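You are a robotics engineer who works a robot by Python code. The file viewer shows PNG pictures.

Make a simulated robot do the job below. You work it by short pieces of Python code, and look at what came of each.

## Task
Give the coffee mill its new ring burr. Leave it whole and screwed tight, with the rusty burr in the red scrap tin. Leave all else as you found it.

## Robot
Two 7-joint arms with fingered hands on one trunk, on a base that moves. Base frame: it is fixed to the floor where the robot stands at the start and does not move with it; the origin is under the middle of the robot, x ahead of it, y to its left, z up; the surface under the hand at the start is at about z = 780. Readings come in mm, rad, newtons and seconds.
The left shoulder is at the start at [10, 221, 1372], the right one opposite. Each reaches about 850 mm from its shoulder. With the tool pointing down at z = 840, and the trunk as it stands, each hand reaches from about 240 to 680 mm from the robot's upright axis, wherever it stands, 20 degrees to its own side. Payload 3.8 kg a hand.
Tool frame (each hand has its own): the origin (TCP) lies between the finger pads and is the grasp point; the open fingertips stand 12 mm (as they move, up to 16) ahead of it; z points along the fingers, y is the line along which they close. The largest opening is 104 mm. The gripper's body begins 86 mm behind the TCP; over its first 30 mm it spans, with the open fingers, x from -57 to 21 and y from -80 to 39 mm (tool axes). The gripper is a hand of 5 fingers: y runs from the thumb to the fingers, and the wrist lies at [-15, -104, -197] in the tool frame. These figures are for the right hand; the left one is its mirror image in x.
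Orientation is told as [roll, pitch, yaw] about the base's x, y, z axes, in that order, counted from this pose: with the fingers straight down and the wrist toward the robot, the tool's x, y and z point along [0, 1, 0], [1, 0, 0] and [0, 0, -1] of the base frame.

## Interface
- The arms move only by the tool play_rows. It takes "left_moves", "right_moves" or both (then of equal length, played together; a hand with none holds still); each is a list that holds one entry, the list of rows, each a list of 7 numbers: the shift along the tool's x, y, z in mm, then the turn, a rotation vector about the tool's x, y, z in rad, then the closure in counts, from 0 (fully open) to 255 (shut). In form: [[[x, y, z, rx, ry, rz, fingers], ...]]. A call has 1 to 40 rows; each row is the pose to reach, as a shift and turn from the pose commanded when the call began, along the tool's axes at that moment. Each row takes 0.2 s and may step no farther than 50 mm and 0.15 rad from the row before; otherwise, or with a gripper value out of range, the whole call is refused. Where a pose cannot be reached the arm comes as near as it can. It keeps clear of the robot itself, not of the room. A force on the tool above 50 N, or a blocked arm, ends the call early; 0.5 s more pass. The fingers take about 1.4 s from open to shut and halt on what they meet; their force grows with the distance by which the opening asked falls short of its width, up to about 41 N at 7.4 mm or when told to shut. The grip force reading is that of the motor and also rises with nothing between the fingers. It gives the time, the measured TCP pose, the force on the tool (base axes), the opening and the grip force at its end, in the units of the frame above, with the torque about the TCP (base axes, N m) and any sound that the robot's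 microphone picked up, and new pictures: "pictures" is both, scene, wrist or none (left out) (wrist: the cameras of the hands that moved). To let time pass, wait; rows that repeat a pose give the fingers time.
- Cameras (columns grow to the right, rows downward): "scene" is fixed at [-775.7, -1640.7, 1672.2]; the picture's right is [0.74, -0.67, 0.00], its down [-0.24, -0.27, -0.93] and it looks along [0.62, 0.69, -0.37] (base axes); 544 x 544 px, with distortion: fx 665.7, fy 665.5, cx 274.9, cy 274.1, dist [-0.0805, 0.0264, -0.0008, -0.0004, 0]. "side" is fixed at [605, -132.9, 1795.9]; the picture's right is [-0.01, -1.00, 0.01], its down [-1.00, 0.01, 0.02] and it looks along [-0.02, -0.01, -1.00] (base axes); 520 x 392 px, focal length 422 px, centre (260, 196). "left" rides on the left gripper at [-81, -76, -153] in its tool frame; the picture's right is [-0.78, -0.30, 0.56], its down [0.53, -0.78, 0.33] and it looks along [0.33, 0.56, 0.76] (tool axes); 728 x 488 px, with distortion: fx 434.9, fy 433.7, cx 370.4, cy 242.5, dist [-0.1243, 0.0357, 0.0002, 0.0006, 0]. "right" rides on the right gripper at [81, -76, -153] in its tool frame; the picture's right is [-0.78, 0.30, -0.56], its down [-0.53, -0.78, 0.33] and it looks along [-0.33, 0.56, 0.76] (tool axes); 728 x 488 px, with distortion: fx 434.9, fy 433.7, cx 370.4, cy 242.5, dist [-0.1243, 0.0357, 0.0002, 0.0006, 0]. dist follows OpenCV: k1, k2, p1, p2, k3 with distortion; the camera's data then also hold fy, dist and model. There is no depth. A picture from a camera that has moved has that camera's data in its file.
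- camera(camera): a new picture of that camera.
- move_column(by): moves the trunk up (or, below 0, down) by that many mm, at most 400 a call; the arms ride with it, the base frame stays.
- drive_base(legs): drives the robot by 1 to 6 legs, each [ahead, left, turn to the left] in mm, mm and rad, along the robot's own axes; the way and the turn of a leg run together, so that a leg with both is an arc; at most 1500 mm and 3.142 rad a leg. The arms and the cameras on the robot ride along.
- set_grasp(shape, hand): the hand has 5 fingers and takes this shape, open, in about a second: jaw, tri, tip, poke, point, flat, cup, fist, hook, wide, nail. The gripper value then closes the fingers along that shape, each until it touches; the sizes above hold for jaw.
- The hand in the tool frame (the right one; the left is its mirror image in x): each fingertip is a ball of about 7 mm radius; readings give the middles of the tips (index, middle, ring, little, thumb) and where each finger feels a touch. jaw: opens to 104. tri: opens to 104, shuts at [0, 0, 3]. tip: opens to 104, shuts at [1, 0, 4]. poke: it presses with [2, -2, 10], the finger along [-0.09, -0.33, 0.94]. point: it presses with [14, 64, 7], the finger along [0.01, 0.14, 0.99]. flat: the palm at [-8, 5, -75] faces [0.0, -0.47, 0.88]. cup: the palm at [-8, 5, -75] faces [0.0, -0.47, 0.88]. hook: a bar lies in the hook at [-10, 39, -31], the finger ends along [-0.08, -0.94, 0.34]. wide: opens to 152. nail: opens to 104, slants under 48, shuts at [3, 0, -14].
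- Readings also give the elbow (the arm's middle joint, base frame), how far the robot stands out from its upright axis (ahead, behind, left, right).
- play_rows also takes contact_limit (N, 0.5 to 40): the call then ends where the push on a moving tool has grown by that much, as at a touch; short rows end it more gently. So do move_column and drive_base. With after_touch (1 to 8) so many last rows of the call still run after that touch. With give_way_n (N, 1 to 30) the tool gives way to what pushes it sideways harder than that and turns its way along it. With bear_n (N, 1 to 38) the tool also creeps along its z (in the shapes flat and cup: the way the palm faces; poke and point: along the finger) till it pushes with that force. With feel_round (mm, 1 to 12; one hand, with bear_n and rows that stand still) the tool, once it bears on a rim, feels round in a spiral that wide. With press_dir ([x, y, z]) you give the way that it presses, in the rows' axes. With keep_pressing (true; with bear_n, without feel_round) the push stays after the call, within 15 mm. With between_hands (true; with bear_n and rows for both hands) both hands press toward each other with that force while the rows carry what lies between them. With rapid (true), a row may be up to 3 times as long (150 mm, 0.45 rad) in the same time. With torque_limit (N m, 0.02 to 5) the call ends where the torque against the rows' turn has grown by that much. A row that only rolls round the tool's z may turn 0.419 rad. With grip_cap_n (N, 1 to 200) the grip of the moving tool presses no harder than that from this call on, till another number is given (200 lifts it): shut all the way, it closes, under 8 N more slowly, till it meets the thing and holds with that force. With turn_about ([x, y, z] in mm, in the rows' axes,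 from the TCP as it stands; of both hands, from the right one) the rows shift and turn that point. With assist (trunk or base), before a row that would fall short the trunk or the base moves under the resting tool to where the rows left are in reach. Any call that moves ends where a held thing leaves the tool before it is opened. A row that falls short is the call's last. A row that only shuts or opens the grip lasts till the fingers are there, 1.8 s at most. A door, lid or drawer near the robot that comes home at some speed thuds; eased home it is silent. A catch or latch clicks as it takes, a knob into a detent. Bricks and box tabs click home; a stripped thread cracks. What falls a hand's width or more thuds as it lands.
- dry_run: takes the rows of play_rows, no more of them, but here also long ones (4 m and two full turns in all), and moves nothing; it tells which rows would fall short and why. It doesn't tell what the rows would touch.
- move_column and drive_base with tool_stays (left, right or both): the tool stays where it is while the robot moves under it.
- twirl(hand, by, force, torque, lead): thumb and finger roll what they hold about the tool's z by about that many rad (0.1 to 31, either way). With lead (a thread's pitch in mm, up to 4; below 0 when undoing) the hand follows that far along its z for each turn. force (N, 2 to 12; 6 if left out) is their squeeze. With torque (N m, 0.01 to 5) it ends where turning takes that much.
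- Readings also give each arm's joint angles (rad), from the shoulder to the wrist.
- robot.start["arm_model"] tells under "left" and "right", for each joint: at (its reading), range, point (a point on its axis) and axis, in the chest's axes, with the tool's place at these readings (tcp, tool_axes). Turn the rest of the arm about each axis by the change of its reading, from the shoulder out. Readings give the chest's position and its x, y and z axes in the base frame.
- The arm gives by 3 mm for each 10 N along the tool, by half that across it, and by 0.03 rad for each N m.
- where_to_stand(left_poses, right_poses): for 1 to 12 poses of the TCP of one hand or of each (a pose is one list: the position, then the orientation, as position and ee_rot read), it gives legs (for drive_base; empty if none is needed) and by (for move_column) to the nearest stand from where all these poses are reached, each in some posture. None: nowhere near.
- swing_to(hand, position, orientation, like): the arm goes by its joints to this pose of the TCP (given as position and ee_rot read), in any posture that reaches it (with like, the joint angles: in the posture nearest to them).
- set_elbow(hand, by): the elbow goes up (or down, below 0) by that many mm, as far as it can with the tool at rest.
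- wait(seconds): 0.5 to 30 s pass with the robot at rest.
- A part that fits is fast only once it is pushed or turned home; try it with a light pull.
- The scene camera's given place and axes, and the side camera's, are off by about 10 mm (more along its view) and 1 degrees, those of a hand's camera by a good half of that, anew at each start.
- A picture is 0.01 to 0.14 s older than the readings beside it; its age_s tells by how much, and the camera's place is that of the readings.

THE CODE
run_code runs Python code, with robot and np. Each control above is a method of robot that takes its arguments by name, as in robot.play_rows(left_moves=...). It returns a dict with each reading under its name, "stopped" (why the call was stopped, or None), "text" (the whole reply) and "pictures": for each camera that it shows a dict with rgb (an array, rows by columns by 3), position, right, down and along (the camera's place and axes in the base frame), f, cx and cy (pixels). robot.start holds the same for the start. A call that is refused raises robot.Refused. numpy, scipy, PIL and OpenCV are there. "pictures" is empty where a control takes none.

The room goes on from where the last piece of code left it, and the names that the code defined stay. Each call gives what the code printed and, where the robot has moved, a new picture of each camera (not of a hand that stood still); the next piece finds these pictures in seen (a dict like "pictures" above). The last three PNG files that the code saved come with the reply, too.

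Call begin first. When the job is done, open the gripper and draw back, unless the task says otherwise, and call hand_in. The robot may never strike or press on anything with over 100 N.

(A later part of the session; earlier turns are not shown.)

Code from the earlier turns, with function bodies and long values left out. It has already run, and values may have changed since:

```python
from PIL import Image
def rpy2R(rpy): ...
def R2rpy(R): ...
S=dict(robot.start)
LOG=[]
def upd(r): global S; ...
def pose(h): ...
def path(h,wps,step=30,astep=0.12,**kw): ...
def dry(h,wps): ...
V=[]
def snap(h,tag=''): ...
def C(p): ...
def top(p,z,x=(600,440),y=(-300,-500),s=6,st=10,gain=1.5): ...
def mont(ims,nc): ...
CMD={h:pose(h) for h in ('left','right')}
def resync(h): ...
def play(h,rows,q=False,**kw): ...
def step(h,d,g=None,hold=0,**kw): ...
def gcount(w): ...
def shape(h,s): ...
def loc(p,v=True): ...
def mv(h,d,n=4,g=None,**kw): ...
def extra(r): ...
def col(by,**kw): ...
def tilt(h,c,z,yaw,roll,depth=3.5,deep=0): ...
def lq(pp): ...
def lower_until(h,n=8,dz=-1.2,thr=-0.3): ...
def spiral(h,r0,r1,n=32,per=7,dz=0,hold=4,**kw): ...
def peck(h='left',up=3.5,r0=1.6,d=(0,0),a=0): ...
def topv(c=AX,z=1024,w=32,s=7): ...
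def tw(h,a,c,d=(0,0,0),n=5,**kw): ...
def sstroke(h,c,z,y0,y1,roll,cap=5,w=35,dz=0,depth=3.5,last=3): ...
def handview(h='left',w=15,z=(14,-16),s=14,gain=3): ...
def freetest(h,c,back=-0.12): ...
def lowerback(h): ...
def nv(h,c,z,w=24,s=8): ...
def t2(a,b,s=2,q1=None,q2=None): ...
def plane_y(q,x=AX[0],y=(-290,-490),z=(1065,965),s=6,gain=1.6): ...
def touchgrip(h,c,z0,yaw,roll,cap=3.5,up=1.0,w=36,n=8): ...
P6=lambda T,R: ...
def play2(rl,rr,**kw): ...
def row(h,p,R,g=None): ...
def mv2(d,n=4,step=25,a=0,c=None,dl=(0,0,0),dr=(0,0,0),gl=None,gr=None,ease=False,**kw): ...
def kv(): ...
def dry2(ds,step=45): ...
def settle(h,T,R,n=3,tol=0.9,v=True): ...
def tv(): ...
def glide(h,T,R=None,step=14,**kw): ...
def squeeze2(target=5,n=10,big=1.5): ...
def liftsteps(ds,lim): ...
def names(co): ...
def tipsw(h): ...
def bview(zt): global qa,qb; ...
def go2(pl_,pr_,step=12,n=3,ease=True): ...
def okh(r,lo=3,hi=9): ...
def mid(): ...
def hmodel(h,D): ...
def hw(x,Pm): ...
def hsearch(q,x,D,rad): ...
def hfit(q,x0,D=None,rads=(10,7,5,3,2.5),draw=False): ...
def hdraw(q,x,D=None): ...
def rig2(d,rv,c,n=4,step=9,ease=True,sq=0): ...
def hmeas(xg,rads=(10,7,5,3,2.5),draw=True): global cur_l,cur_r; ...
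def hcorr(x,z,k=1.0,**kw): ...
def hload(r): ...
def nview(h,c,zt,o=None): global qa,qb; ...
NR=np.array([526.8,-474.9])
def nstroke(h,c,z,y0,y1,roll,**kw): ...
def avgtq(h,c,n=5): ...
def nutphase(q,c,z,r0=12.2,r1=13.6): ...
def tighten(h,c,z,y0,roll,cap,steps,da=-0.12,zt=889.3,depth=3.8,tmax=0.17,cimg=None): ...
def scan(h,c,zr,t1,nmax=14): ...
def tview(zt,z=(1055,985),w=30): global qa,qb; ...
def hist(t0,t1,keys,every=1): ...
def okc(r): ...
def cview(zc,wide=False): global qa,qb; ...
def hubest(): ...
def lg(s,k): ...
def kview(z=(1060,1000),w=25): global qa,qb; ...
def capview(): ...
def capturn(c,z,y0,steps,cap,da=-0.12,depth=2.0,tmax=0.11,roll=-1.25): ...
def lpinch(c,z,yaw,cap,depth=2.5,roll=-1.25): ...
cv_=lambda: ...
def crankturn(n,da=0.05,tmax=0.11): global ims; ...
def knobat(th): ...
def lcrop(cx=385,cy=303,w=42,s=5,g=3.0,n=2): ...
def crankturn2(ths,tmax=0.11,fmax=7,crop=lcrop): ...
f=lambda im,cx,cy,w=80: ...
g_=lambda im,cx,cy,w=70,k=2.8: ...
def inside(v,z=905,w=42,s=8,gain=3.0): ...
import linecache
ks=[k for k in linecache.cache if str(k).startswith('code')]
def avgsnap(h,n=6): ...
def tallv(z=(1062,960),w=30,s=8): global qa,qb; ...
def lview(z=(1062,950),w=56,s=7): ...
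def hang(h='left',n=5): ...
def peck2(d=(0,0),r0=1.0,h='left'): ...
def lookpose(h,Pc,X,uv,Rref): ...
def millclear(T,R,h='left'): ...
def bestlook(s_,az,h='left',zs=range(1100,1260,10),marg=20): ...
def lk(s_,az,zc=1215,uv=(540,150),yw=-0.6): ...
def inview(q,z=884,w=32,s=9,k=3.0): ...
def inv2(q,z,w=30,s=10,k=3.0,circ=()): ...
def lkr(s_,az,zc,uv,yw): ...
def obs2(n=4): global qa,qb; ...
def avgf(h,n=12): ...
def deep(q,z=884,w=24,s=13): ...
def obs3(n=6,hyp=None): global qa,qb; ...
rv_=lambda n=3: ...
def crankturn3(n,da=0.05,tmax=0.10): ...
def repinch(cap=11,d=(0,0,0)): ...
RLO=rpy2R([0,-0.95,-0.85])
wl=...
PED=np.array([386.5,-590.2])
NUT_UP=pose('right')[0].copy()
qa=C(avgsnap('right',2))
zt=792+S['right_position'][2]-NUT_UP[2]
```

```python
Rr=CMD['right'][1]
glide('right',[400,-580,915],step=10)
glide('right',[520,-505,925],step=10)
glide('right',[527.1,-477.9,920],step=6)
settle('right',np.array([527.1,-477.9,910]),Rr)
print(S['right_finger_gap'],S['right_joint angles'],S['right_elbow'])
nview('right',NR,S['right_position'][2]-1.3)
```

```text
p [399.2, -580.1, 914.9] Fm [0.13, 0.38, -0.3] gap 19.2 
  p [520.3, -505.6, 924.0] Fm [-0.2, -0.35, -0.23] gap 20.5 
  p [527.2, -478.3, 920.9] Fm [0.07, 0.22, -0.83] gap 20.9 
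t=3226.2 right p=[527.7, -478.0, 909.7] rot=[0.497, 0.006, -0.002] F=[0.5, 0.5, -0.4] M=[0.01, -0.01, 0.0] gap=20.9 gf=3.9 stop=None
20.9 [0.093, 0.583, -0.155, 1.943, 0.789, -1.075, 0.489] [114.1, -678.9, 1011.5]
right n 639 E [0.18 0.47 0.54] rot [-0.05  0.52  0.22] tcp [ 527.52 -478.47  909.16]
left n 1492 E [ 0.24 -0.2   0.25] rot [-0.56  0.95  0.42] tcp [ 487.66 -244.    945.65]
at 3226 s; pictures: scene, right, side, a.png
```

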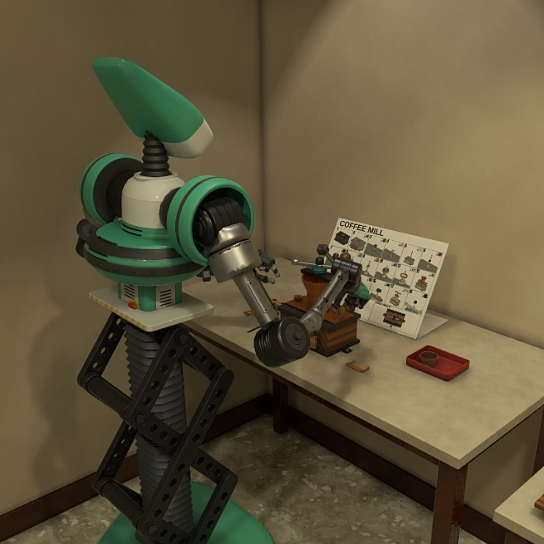

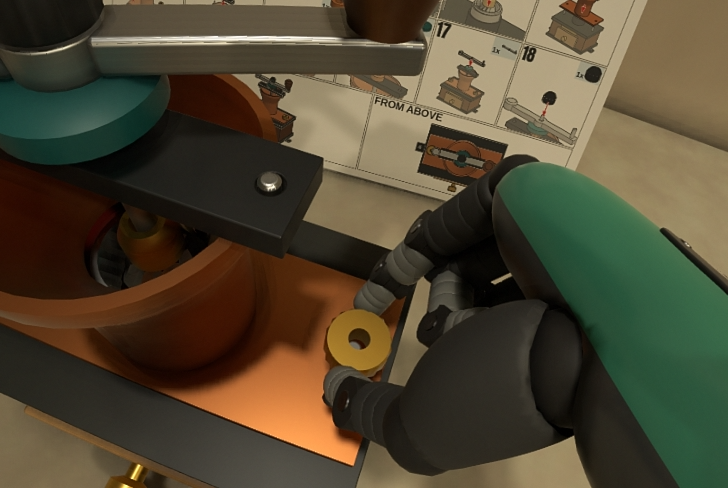

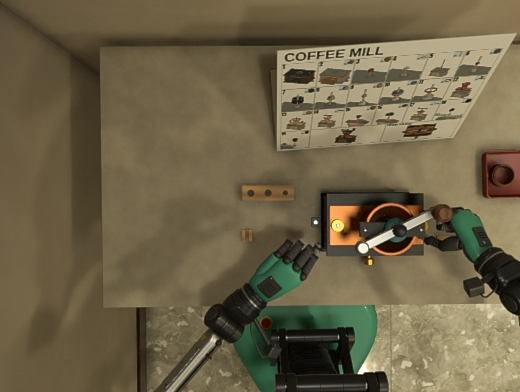

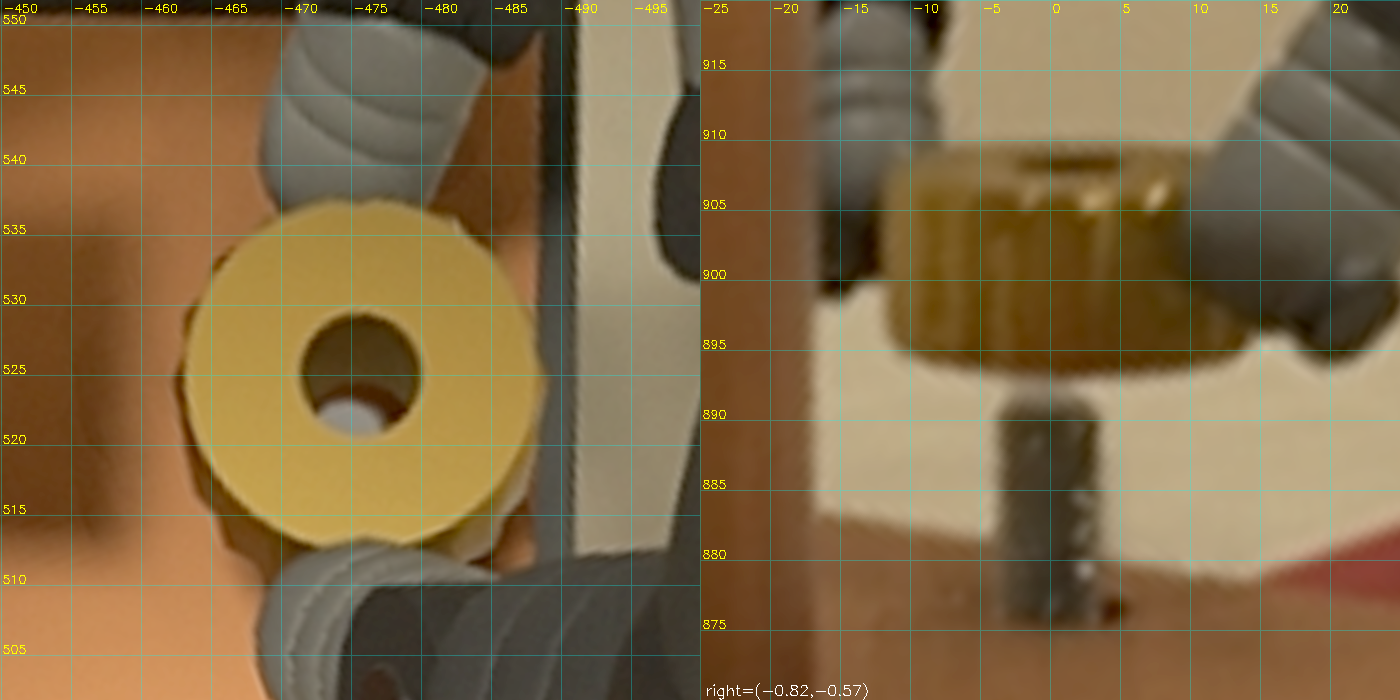

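```python
r=mv('right',[1.5,0.7,-1.5])
for i in range(14):
    if r['right_mean force'][2]>0.6 or S['right_position'][2]<891.5: break
    r=mv('right',[0,0,-1.3],n=3)
nview('right',NR,S['right_position'][2]-1.3)
```

```text
d [ 1.5  0.7 -1.5] p [528.2, -476.6, 909.9] Fm [-0.07, -0.24, -0.68] M [-0.02, 0.0, 0.03] gap 20.9 3.6 
  d [ 0.   0.  -1.3] p [527.4, -475.8, 906.9] Fm [-0.38, -0.1, -0.31] M [-0.02, 0.01, -0.05] gap 20.9 3.4 
  d [ 0.   0.  -1.3] p [527.4, -475.8, 906.4] Fm [-0.45, 0.21, -0.41] M [0.0, -0.01, -0.02] gap 20.9 3.5 
  d [ 0.   0.  -1.3] p [527.6, -476.3, 905.1] Fm [0.22, 0.34, -0.76] M [-0.01, -0.02, -0.01] gap 20.9 3.4 
  d [ 0.   0.  -1.3] p [526.6, -478.1, 904.5] Fm [0.01, 0.14, -0.74] M [0.04, 0.04, -0.01] gap 18.8 3.4 
  d [ 0.   0.  -1.3] p [527.3, -477.3, 902.7] Fm [-0.21, -0.13, -0.8] M [0.0, 0.0, 0.0] gap 18.8 3.1 
  d [ 0.   0.  -1.3] p [527.3, -477.3, 902.2] Fm [-0.46, 0.29, -0.5] M [0.0, 0.03, 0.0] gap 18.8 4.0 
  d [ 0.   0.  -1.3] p [529.3, -477.1, 900.3] Fm [0.11, 0.21, -0.06] M [0.02, -0.08, -0.01] gap 20.2 3.8 
  d [ 0.   0.  -1.3] p [528.2, -477.0, 899.2] Fm [-0.14, 0.44, -0.17] M [-0.01, 0.02, 0.01] gap 20.6 3.5 
  d [ 0.   0.  -1.3] p [527.4, -477.5, 897.6] Fm [-0.68, 0.24, -0.65] M [0.01, 0.01, -0.02] gap 19.0 2.8 
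  d [ 0.   0.  -1.3] p [527.4, -477.5, 897.1] Fm [-0.69, 0.15, 0.02] M [-0.03, 0.0, -0.03] gap 19.0 3.2 
  d [ 0.   0.  -1.3] p [527.3, -476.6, 895.5] Fm [0.22, 1.63, -1.8] M [0.04, 0.01, 0.01] gap 20.2 3.5 
  d [ 0.   0.  -1.3] p [527.4, -476.4, 895.2] Fm [-0.57, 0.19, -0.23] M [-0.01, -0.03, -0.01] gap 20.4 3.5 
  d [ 0.   0.  -1.3] p [527.5, -477.0, 893.6] Fm [0.21, 0.98, 2.25] M [0.0, -0.01, -0.01] gap 21.1 3.5 
right n 647 E [0.13 0.84 0.77] rot [-0.25  0.5   0.06] tcp [ 527.37 -477.84  892.83]
left n 1485 E [ 0.35 -0.17  0.15] rot [-0.54  1.22  0.56] tcp [ 487.35 -243.83  945.75]
at 3237 s; pictures: scene, right, side, a.png
```

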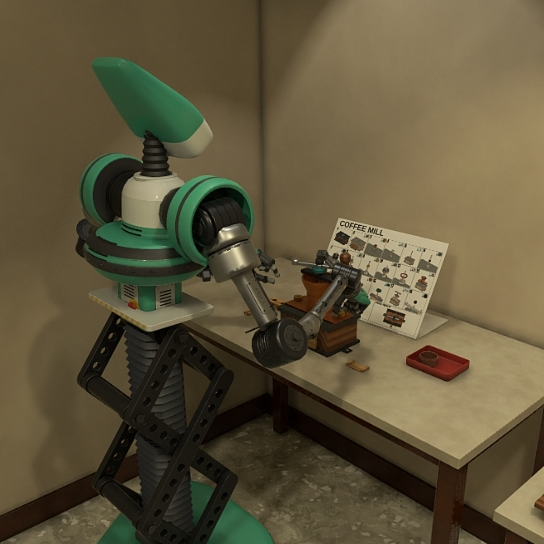

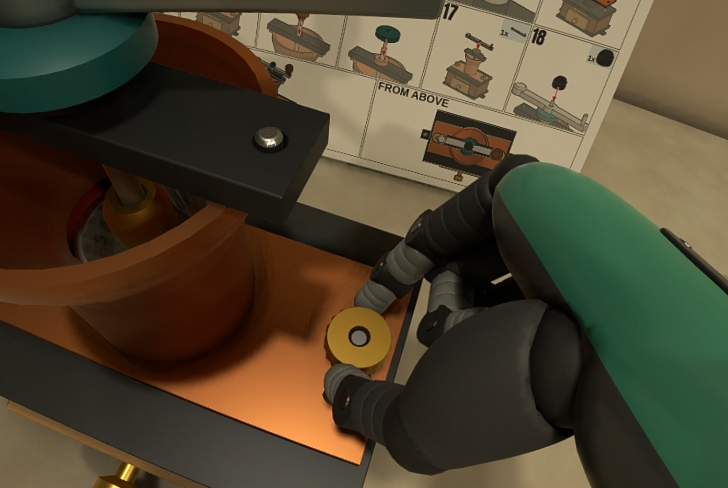

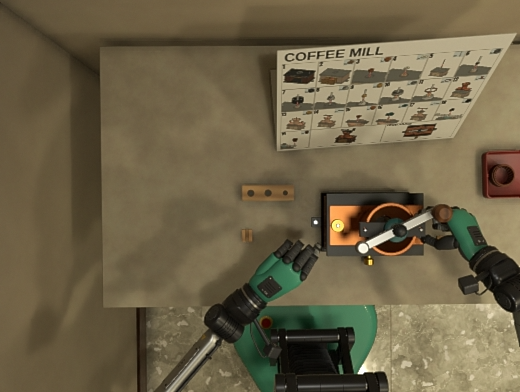

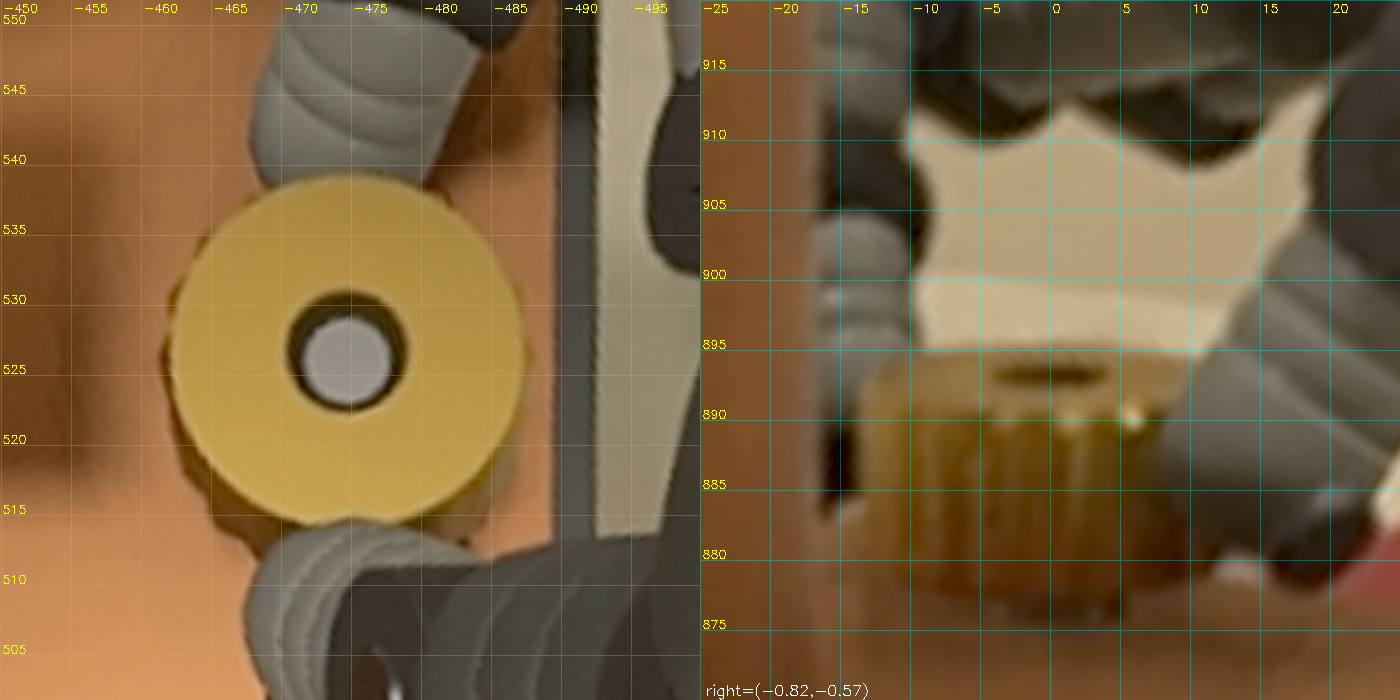

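```python
r=tw('right',-0.45,NR)
play('right',[[0,0,0,0,0,0,gcount(36)]]*2,q=True)
NRc=NR+[0.2,0.5]
glide('right',*tilt('right',NRc,890,-0.45,0.62),step=5)
for i in range(4):
    ok=nstroke('right',NRc,889.2-0.1*i,0.35,-0.62,0.62,cap=4,dz=-0.2,depth=3.8)
    if not ok: break
play('right',[[0,0,0,0,0,0,gcount(35)]]*2,q=True)
nview('right',NR,892.5)
```

```text
yaw -0.45 z 894.0 tz -0.020 Fm [0.29, 0.31, 1.05] oth [0.11, 0.12, -0.09] gap 21.3 3.6 [[0.8, 11.5, 4.2], [0.2, -13.3, 3.3]] 
  p [525.6, -476.4, 892.8] Fm [-0.1, -0.32, 0.33] gap 36.6 
t 3247.3 z 892.5 gap 23.4 23.5 Fm [0.83, -0.83, 0.0] tz -0.006 oth [-0.56, 0.43, 0.07] [(-0.8, 4.0), (1.0, 2.8)] [(-0.2, 3.5), (-1.4, 3.1)] 
     j [0.063, -1.025, 1.131] [526.6, -476.4, 892.5]
t 3254.6 z 892.1 gap 24.3 24.4 Fm [0.29, -0.65, 0.07] tz 0.032 oth [-0.3, 0.07, 0.2] [(-0.3, 3.9), (-0.5, 2.8)] [(0.9, 3.5), (0.2, 3.5)] 
     j [0.066, -1.031, 1.183] [526.7, -477.6, 892.1]
t 3261.8 z 892.3 gap 20.0 19.3 Fm [2.73, 0.64, 0.19] tz 0.032 oth [-0.43, -0.14, 0.04] [(-1.3, 4.3), (-0.3, 2.8)] [(-0.8, 4.0), (-1.6, 1.3)] 
     j [0.075, -1.019, 1.246] [525.9, -475.9, 892.3]
t 3268.6 z 892.8 gap 20.6 21.7 Fm [0.32, -0.89, -0.1] tz 0.054 oth [-0.01, -0.29, -0.1] [(1.2, 5.7), (-1.4, 2.5)] [(0.5, 3.9), (-0.3, 2.9)] 
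     j [0.077, -1.023, 1.307] [525.1, -476.8, 892.8]
right n 524 E [-0.22  1.44  0.12] rot [ 0.83  0.07 -1.43] tcp [ 525.22 -477.94  892.48]
left n 1432 E [ 0.31 -0.09  0.22] rot [-0.53  0.99  0.57] tcp [ 487.59 -244.11  945.68]
at 3270 s; pictures: scene, right, side, a.png
```

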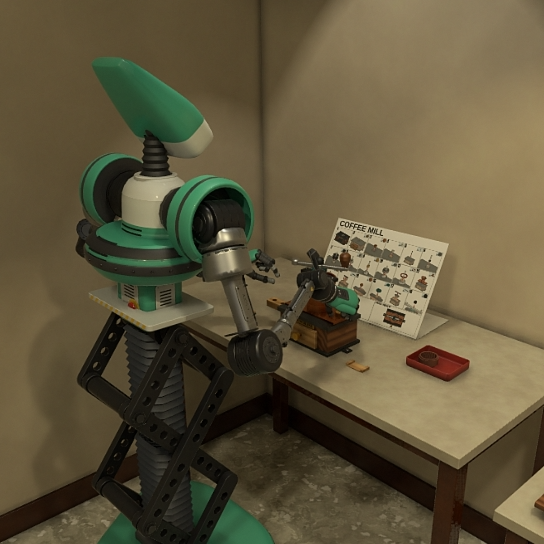

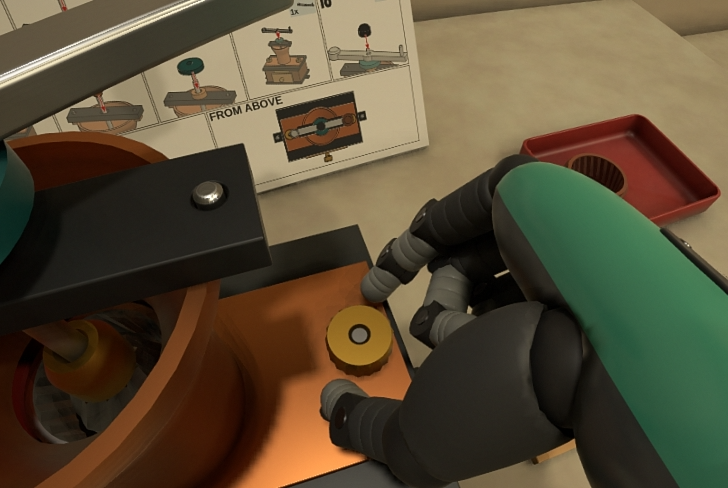

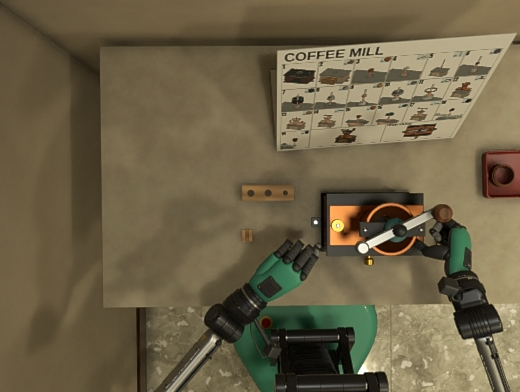

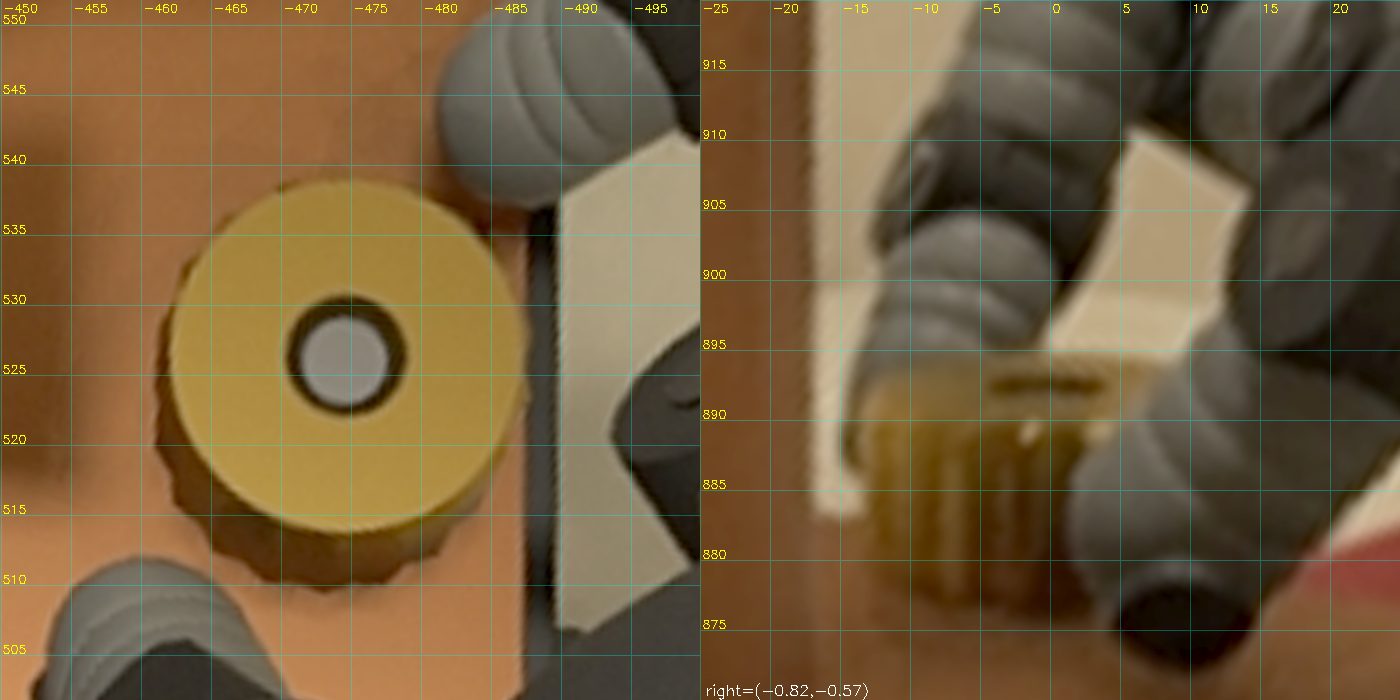

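```python
print([j['range'] for j in robot.start['arm_model']['right']['joints']] if 'joints' in robot.start['arm_model']['right'] else robot.start['arm_model']['right'].keys())
print(S['right_elbow'],S['right_joint angles'])
for i in range(4,12):
    ok=nstroke('right',NRc,889.2-0.1*i,0.35,-0.62,0.62,cap=4,dz=-0.2,depth=3.8)
    if not ok or S['right_joint angles'][6]>1.6: break
play('right',[[0,0,0,0,0,0,gcount(35)]]*2,q=True)
print(i,S['right_elbow'],S['right_joint angles'])
nview('right',NR,891.3)
```

```text
dict_keys(['at', 'range', 'point', 'axis', 'slides', 'tcp', 'tool_axes'])
[65.3, -641.0, 990.5] [-0.086, 0.452, -0.23, 2.089, 0.079, -1.025, 1.307]
t 3275.7 z 892.5 gap 21.1 18.5 Fm [-0.1, -0.5, 0.3] tz 0.040 oth [-0.06, 0.03, 0.0] [(0.0, 3.9), (-0.1, 3.3)] [(-0.6, 4.2), (-0.1, 3.7)] 
     j [0.08, -1.007, 1.395] [526.3, -476.0, 892.5]
t 3282.6 z 891.6 gap 21.7 21.7 Fm [0.32, -0.25, 0.39] tz -0.001 oth [0.09, -0.25, 0.03] [(0.1, 4.1), (1.0, 4.8)] [(0.2, 4.3), (0.6, 4.3)] 
     j [0.096, -0.998, 1.468] [526.0, -476.6, 891.6]
t 3289.4 z 893.0 gap 21.4 20.4 Fm [1.23, -0.82, 0.21] tz 0.033 oth [-0.11, 0.14, -0.11] [(1.5, 5.3), (0.9, 3.4)] [(0.2, 4.6), (0.0, 2.9)] 
     j [0.087, -0.997, 1.567] [527.1, -476.6, 893.0]
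t 3296.5 z 890.8 gap 23.7 21.4 Fm [-0.72, -0.68, 0.16] tz 0.000 oth [-0.03, 0.02, -0.18] [(-0.3, 4.7), (-0.1, 2.6)] [(-0.8, 4.0), (-0.1, 3.2)] 
     j [0.091, -0.986, 1.656] [526.2, -476.5, 890.8]
7 [95.7, -710.0, 1034.4] [0.038, 0.756, -0.457, 2.091, 0.091, -0.986, 1.656]
right n 545 E [ 0.13  0.94 -0.71] rot [ 0.53 -0.33 -1.19] tcp [ 526.27 -477.34  891.31]
left n 1463 E [ 0.27 -0.16  0.18] rot [-0.57  1.36  0.25] tcp [ 487.63 -244.04  945.72]
at 3298 s; pictures: scene, side, a.png
```

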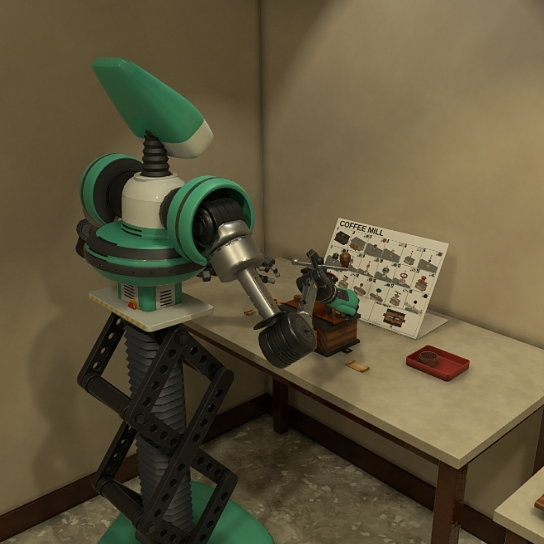

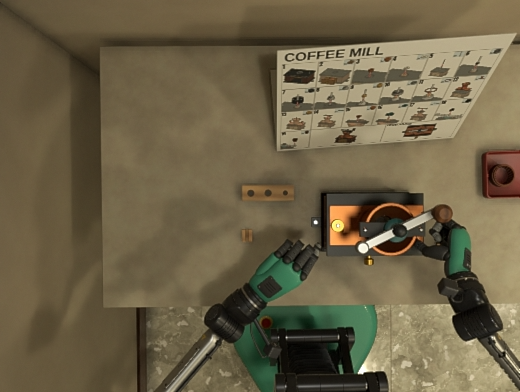

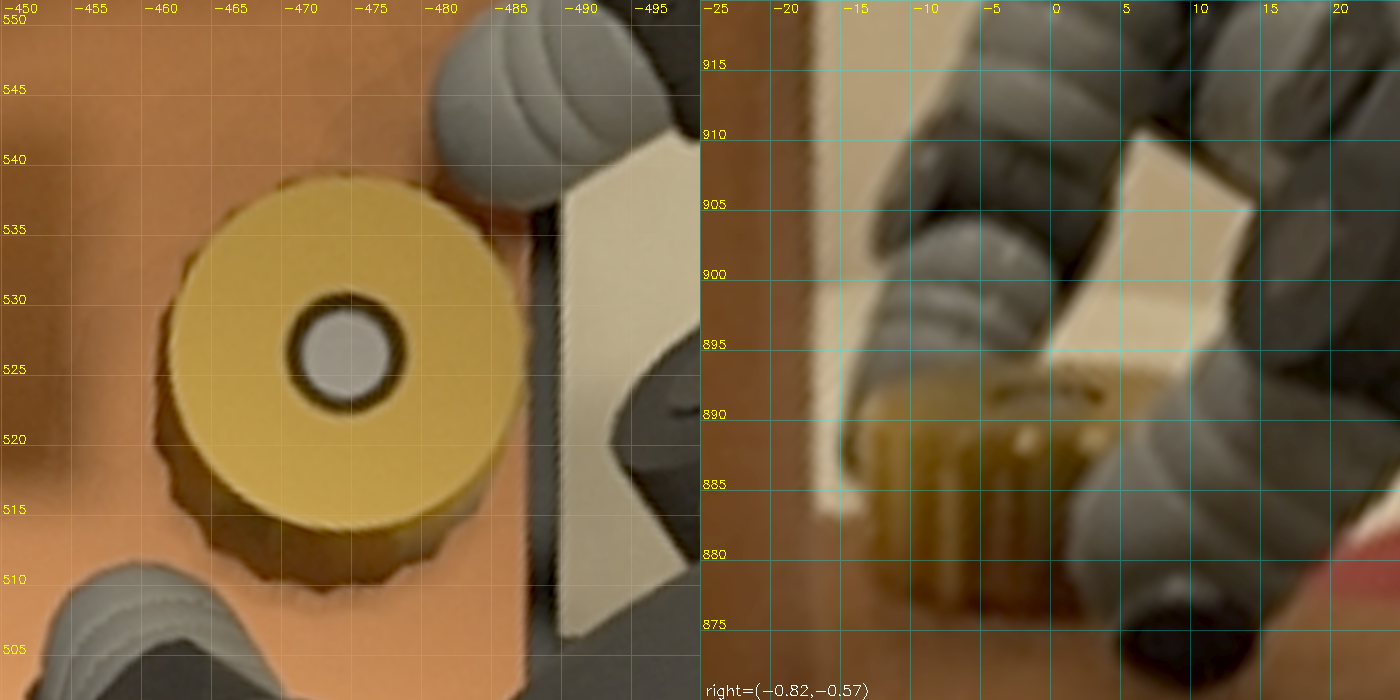

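```python
def elbowreset(z):
    play('right',[[0,0,0,0,0,0,gcount(38)]]*2,q=True)
    step('right',[0,0,14],hold=2,q=True)
    r=upd(robot.set_elbow(hand='right',by=float(962-S['right_elbow'][2]))); extra(r); resync('right')
    print('   elbow',S['right_elbow'],S['right_joint angles'],S['right_position'])
    settle('right',*tilt('right',NRc,z+8,-0.62,0.62,3.8),tol=1.2,v=False)
    glide('right',*tilt('right',NRc,z,-0.62,0.62,3.8),step=4)
for i in range(8,17):
    z=max(887.5,889.2-0.1*i)
    if S['right_joint angles'][6]>1.5: elbowreset(z)
    ok=nstroke('right',NRc,z,0.35,-0.62,0.62,cap=4,dz=-0.1,depth=3.8)
    if not ok: break
play('right',[[0,0,0,0,0,0,gcount(35)]]*2,q=True)
print(i,S['right_elbow'],S['right_joint angles'])
nview('right',NR,890.3)
```

```text
elbow [51.9, -569.2, 969.0] [-0.126, 0.183, -0.082, 2.119, 0.059, -1.068, 1.016] [525.0, -474.4, 903.8]
  p [525.1, -475.5, 892.2] Fm [-0.39, 0.17, -0.06] gap 36.6 
t 3309.1 z 892.4 gap 17.9 20.5 Fm [0.8, -1.53, 0.27] tz 0.022 oth [0.27, 0.16, -0.21] [(-0.1, 3.8), (1.2, 4.3)] [(-0.5, 4.2), (1.2, 2.4)] 
     j [0.056, -1.026, 1.087] [526.4, -477.6, 892.4]
t 3316.2 z 891.3 gap 26.3 22.1 Fm [-1.24, -0.41, 0.5] tz 0.024 oth [0.44, -0.16, -0.19] [(0.0, 3.8), (-0.4, 2.1)] [(-0.3, 4.1), (0.0, 2.7)] 
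     j [0.068, -1.026, 1.148] [525.0, -477.5, 891.3]
t 3323.2 z 891.7 gap 17.7 17.2 Fm [1.02, -0.77, 0.24] tz 0.022 oth [-0.28, 0.29, -0.22] [(-1.8, 4.5), (0.9, 4.8)] [(-0.3, 4.4), (0.3, 3.6)] 
     j [0.073, -1.021, 1.218] [525.7, -475.8, 891.7]
t 3330.3 z 892.6 gap 21.9 23.9 Fm [-0.09, -0.34, -0.07] tz 0.046 oth [-0.14, 0.13, -0.15] [(0.2, 3.5), (0.9, 4.2)] [(0.8, 2.9), (0.4, 2.9)] 
     j [0.066, -1.012, 1.276] [525.6, -477.6, 892.6]
t 3337.1 z 890.3 gap 24.1 21.8 Fm [1.89, 0.65, 1.01] tz -0.001 oth [-0.21, 0.21, -0.22] [(0.7, 3.1), (1.3, 2.9)] [(-0.6, 2.9), (-0.1, 4.0)] 
     j [0.082, -1.009, 1.339] [525.9, -474.3, 890.3]
t 3343.8 z 891.7 gap 23.6 22.0 Fm [-1.54, -1.11, 0.44] tz 0.006 oth [-0.14, -0.41, -0.01] [(-0.5, 3.2), (0.8, 3.5)] [(0.3, 4.8), (-1.6, 2.8)] 
     j [0.094, -1.004, 1.424] [524.4, -477.1, 891.7]
t 3350.6 z 891.9 gap 21.4 20.5 Fm [-0.61, -1.09, 0.43] tz 0.060 oth [-0.26, 0.11, -0.01] [(0.1, 4.0), (0.6, 3.0)] [(-0.5, 4.2), (0.7, 4.4)] 
     j [0.089, -0.995, 1.513] [525.4, -476.5, 891.9]
   elbow [57.6, -591.1, 974.3] [-0.115, 0.257, -0.115, 2.117, 0.072, -1.068, 1.087] [525.2, -475.4, 904.3]
  p [526.5, -477.5, 892.0] Fm [0.11, 0.04, -0.21] gap 38.6 
t 3361.7 z 891.2 gap 21.6 22.3 Fm [1.24, -1.27, -0.36] tz 0.014 oth [0.04, -0.06, -0.26] [(-1.1, 4.5), (-0.6, 5.7)] [(0.2, 3.9), (1.3, 3.2)] 
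     j [0.066, -1.018, 1.14] [526.1, -476.2, 891.2]
t 3368.5 z 891.0 gap 23.4 21.4 Fm [-0.92, -0.05, 0.0] tz 0.029 oth [0.07, -0.16, -0.23] [(0.5, 3.7), (-0.5, 2.6)] [(-0.1, 4.3), (-0.2, 3.3)] 
     j [0.068, -1.023, 1.201] [524.8, -475.8, 891.0]
16 [57.5, -616.7, 979.0] [-0.113, 0.351, -0.171, 2.087, 0.07, -1.025, 1.199]
right n 521 E [0.44 0.31 0.14] rot [0.17 0.13 0.44] tcp [ 524.76 -475.91  890.76]
left n 1444 E [ 0.33 -0.09  0.13] rot [-0.51  1.34  0.61] tcp [ 487.37 -242.61  945.27]
at 3370 s; pictures: scene, side, a.png
```

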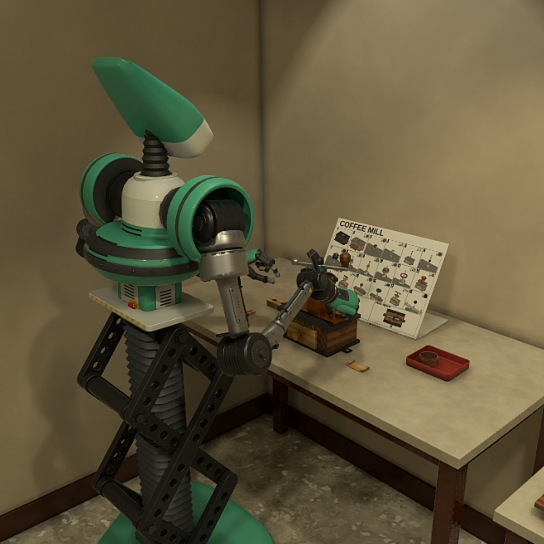

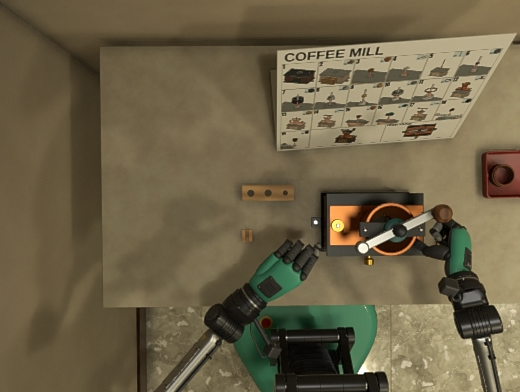

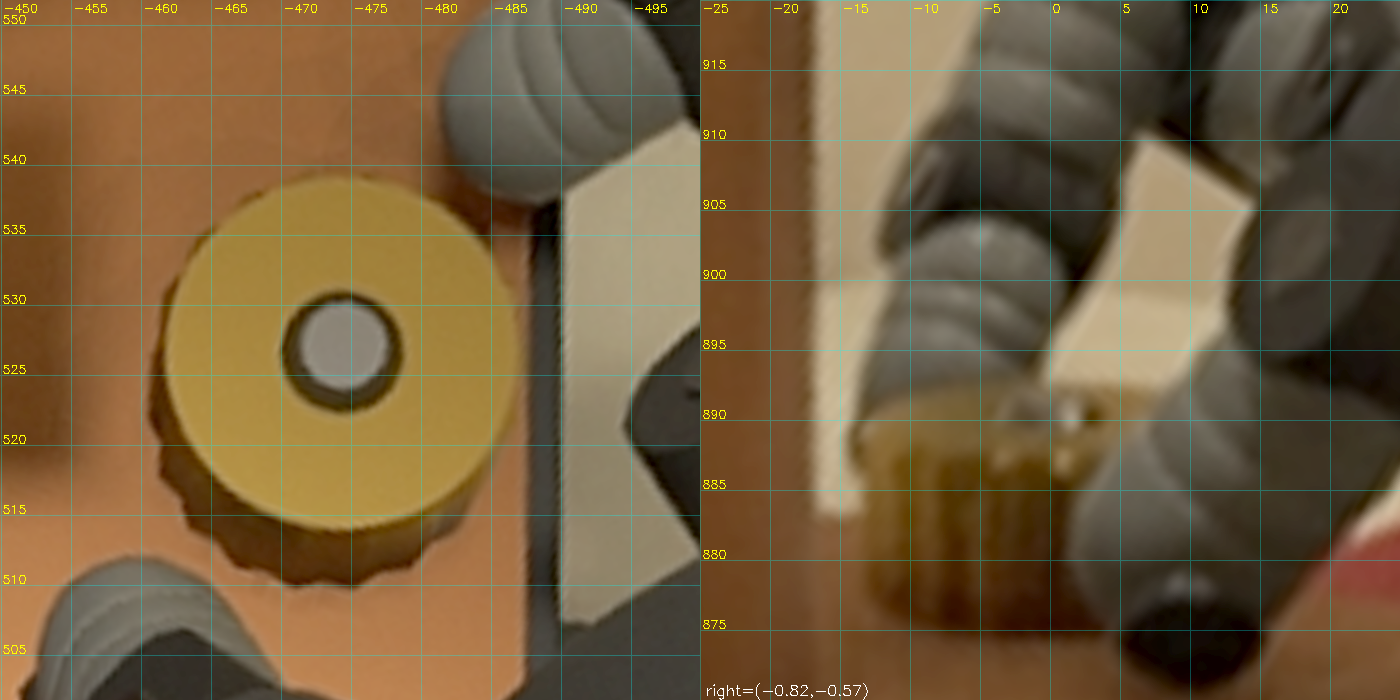

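```python
ims=[]
for i in range(17,24):
    z=887.5
    if S['right_joint angles'][6]>1.5: elbowreset(z)
    ok=nstroke('right',NRc,z,0.35,-0.62,0.62,cap=4.5,dz=0,depth=3.8)
    tq=avgtq('right',NRc); print('   avg tq %.3f'%tq)
    ims.append(top(loc(snap('right'),v=False),889.4,(NR[0]+18,NR[0]-18),(NR[1]+18,NR[1]-18),10,st=50))
    if not ok or tq>0.06: break
Image.fromarray(mont(ims,4)).save('/tmp/b.png')
play('right',[[0,0,0,0,0,0,gcount(35)]]*2,q=True)
nview('right',NR,889.4)
```

```text
t 3375.6 z 891.2 gap 19.7 18.4 Fm [0.4, -0.96, 1.08] tz 0.034 oth [0.42, -0.42, -0.25] [(0.0, 4.3), (-0.1, 3.9)] [(-0.4, 4.4), (-1.3, 4.9)] 
     j [0.073, -1.012, 1.279] [525.1, -477.2, 891.2]
   avg tq 0.023
t 3384.7 z 890.7 gap 22.0 21.4 Fm [-0.73, 0.06, -0.11] tz 0.008 oth [0.06, -0.32, -0.08] [(0.1, 2.6), (-0.4, 3.6)] [(-0.5, 4.6), (0.4, 3.1)] 
     j [0.079, -1.007, 1.342] [526.4, -476.0, 890.7]
   avg tq 0.027
t 3393.6 z 891.7 gap 24.1 21.8 Fm [-0.2, -0.72, -0.37] tz -0.009 oth [0.02, -0.22, -0.06] [(0.6, 3.7), (-0.8, 4.5)] [(0.5, 3.9), (-0.1, 2.5)] 
     j [0.082, -1.004, 1.419] [525.5, -477.3, 891.7]
   avg tq 0.013
t 3402.8 z 890.9 gap 21.2 22.4 Fm [-1.72, -0.55, 1.95] tz 0.057 oth [0.07, -0.11, -0.36] [(0.2, 4.4), (-0.3, 4.9)] [(-1.1, 3.3), (-1.6, 7.4)] 
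     j [0.087, -1.0, 1.504] [526.1, -476.8, 890.9]
   avg tq 0.036
  >> stopped in row 2 (right hand): the held thing left the tool; the commanded pose is now the measured one
   elbow [47.3, -572.2, 968.3] [-0.136, 0.185, -0.086, 2.089, 0.054, -1.03, 1.021] [525.8, -476.2, 890.9]
  p [524.3, -476.6, 890.8] Fm [0.56, -0.26, -0.25] gap 38.2 
t 3417.2 z 891.0 gap 22.0 22.7 Fm [1.15, -0.98, 0.12] tz 0.015 oth [0.01, 0.06, 0.11] [(-0.2, 3.9), (0.6, 3.1)] [(0.5, 4.1), (0.0, 3.2)] 
     j [0.058, -1.026, 1.093] [526.0, -476.7, 891.0]
   avg tq 0.031
t 3426.9 z 890.2 gap 24.8 19.3 Fm [-0.33, -1.18, 1.23] tz -0.019 oth [-0.14, 0.11, -0.11] [(0.8, 3.7), (-0.2, 2.0)] [(1.4, 3.9), (0.1, 2.8)] 
     j [0.056, -1.026, 1.155] [525.1, -475.9, 890.2]
   avg tq 0.008
t 3435.4 z 890.2 gap 23.9 17.2 Fm [-0.2, -3.44, 1.58] tz -0.024 oth [-0.15, 0.23, 0.34] [(-0.7, 3.5), None] [(0.4, 4.2), (-0.6, 3.3)] 
     j [0.052, -1.023, 1.225] [525.7, -476.4, 890.2]
   avg tq -0.010
right n 580 E [-0.33  1.31  0.11] rot [ 0.73  0.07 -0.93] tcp [ 526.73 -477.51  890.49]
left n 1570 E [ 0.37 -0.1   0.06] rot [-0.58  1.55  0.65] tcp [ 487.03 -242.4   945.84]
at 3442 s; pictures: scene, side, b.png, a.png
```

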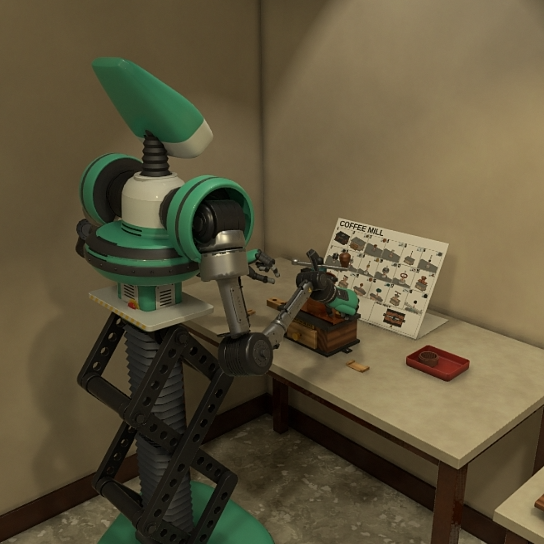

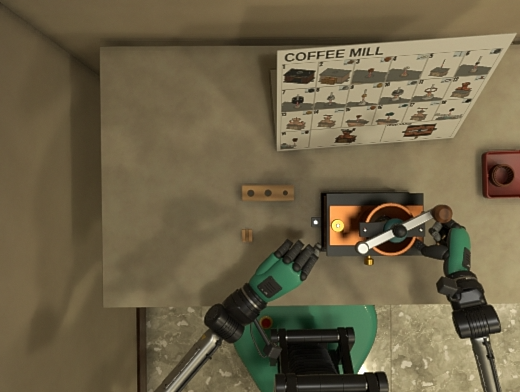

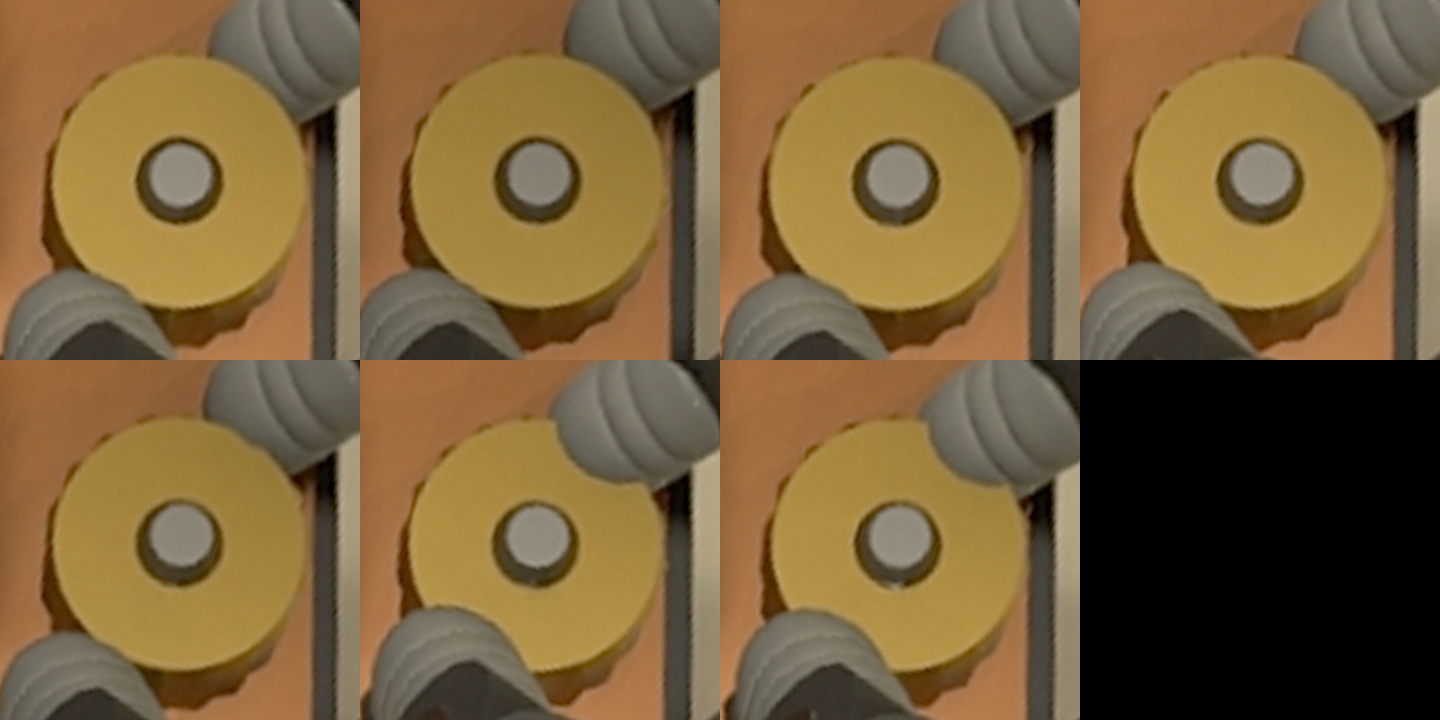

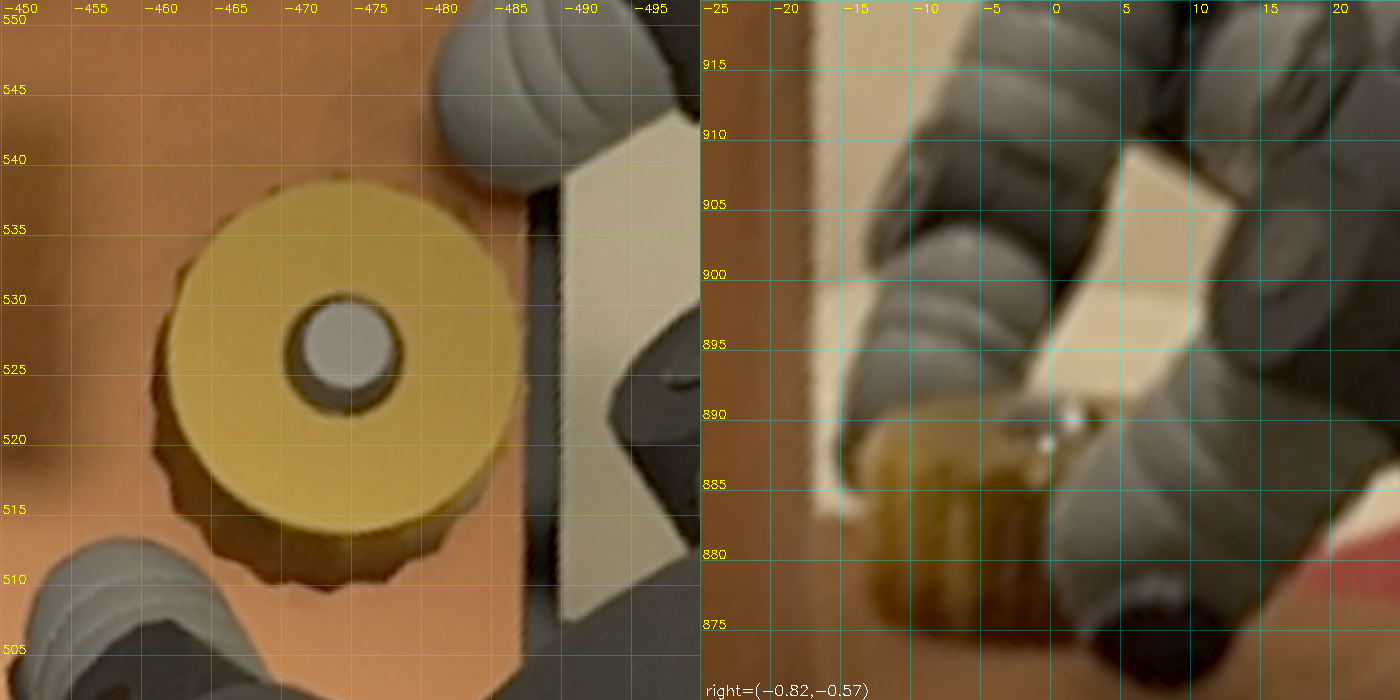

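```python
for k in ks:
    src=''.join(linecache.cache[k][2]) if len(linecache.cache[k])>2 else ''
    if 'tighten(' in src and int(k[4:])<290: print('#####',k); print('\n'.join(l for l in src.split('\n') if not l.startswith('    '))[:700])
ts=[]
for s in LOG:
    try:
        p=lg(s,'left_position')
        if abs(p[2]-890)<4 and lg(s,'left_grip_force')>9: ts.append([lg(s,k) for k in ('time_s','left_position','left_ee_rot','left_finger_gap','left_grip_force','left_moment')])
    except Exception: pass
for t in ts[::4]: print(t)
```

```text
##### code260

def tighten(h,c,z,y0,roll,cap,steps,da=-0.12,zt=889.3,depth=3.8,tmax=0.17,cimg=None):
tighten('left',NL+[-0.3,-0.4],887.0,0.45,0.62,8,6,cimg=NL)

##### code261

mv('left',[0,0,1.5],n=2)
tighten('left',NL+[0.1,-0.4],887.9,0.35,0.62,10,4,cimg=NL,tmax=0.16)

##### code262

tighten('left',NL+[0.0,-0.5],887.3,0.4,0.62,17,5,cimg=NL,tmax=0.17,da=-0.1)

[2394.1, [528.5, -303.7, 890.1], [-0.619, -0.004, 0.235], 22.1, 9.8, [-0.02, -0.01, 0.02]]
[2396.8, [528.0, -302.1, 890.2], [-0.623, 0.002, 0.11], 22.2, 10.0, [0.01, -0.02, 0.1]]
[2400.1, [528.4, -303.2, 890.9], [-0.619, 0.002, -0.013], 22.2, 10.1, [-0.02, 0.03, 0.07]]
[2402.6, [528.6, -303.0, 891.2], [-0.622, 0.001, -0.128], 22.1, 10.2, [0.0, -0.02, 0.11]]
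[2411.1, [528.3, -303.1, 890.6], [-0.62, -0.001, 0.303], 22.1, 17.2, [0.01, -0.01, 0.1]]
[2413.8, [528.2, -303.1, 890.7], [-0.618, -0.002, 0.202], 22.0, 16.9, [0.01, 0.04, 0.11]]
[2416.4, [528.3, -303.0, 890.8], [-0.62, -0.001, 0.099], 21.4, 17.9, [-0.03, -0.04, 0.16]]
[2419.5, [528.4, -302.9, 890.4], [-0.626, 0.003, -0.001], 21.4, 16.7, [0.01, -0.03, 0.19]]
at 3442 s; pictures: none, as the robot has not moved
```

```python
tighten('right',NR+[0.0,0.6],887.2,0.15,0.62,10,6,cimg=NR,tmax=0.11,da=-0.1)
```

```text
d [0 0 0] p [527.4, -479.8, 890.6] Fm [1.42, -4.53, 3.69] M [-0.1, -0.05, -0.14] gap 12.3 7.6 
    None [[540.6, -474.8, 887.0], [510.7, -481.4, 887.1]]
yaw 0.05 tq 0.085 Fm [2.22, -17.01, 5.71] gap 11.3 9.8 [[2.3, 9.2, 5.8], [-2.3, -12.4, 7.5]]
at 3457 s; pictures: scene, right, side, b.png
```

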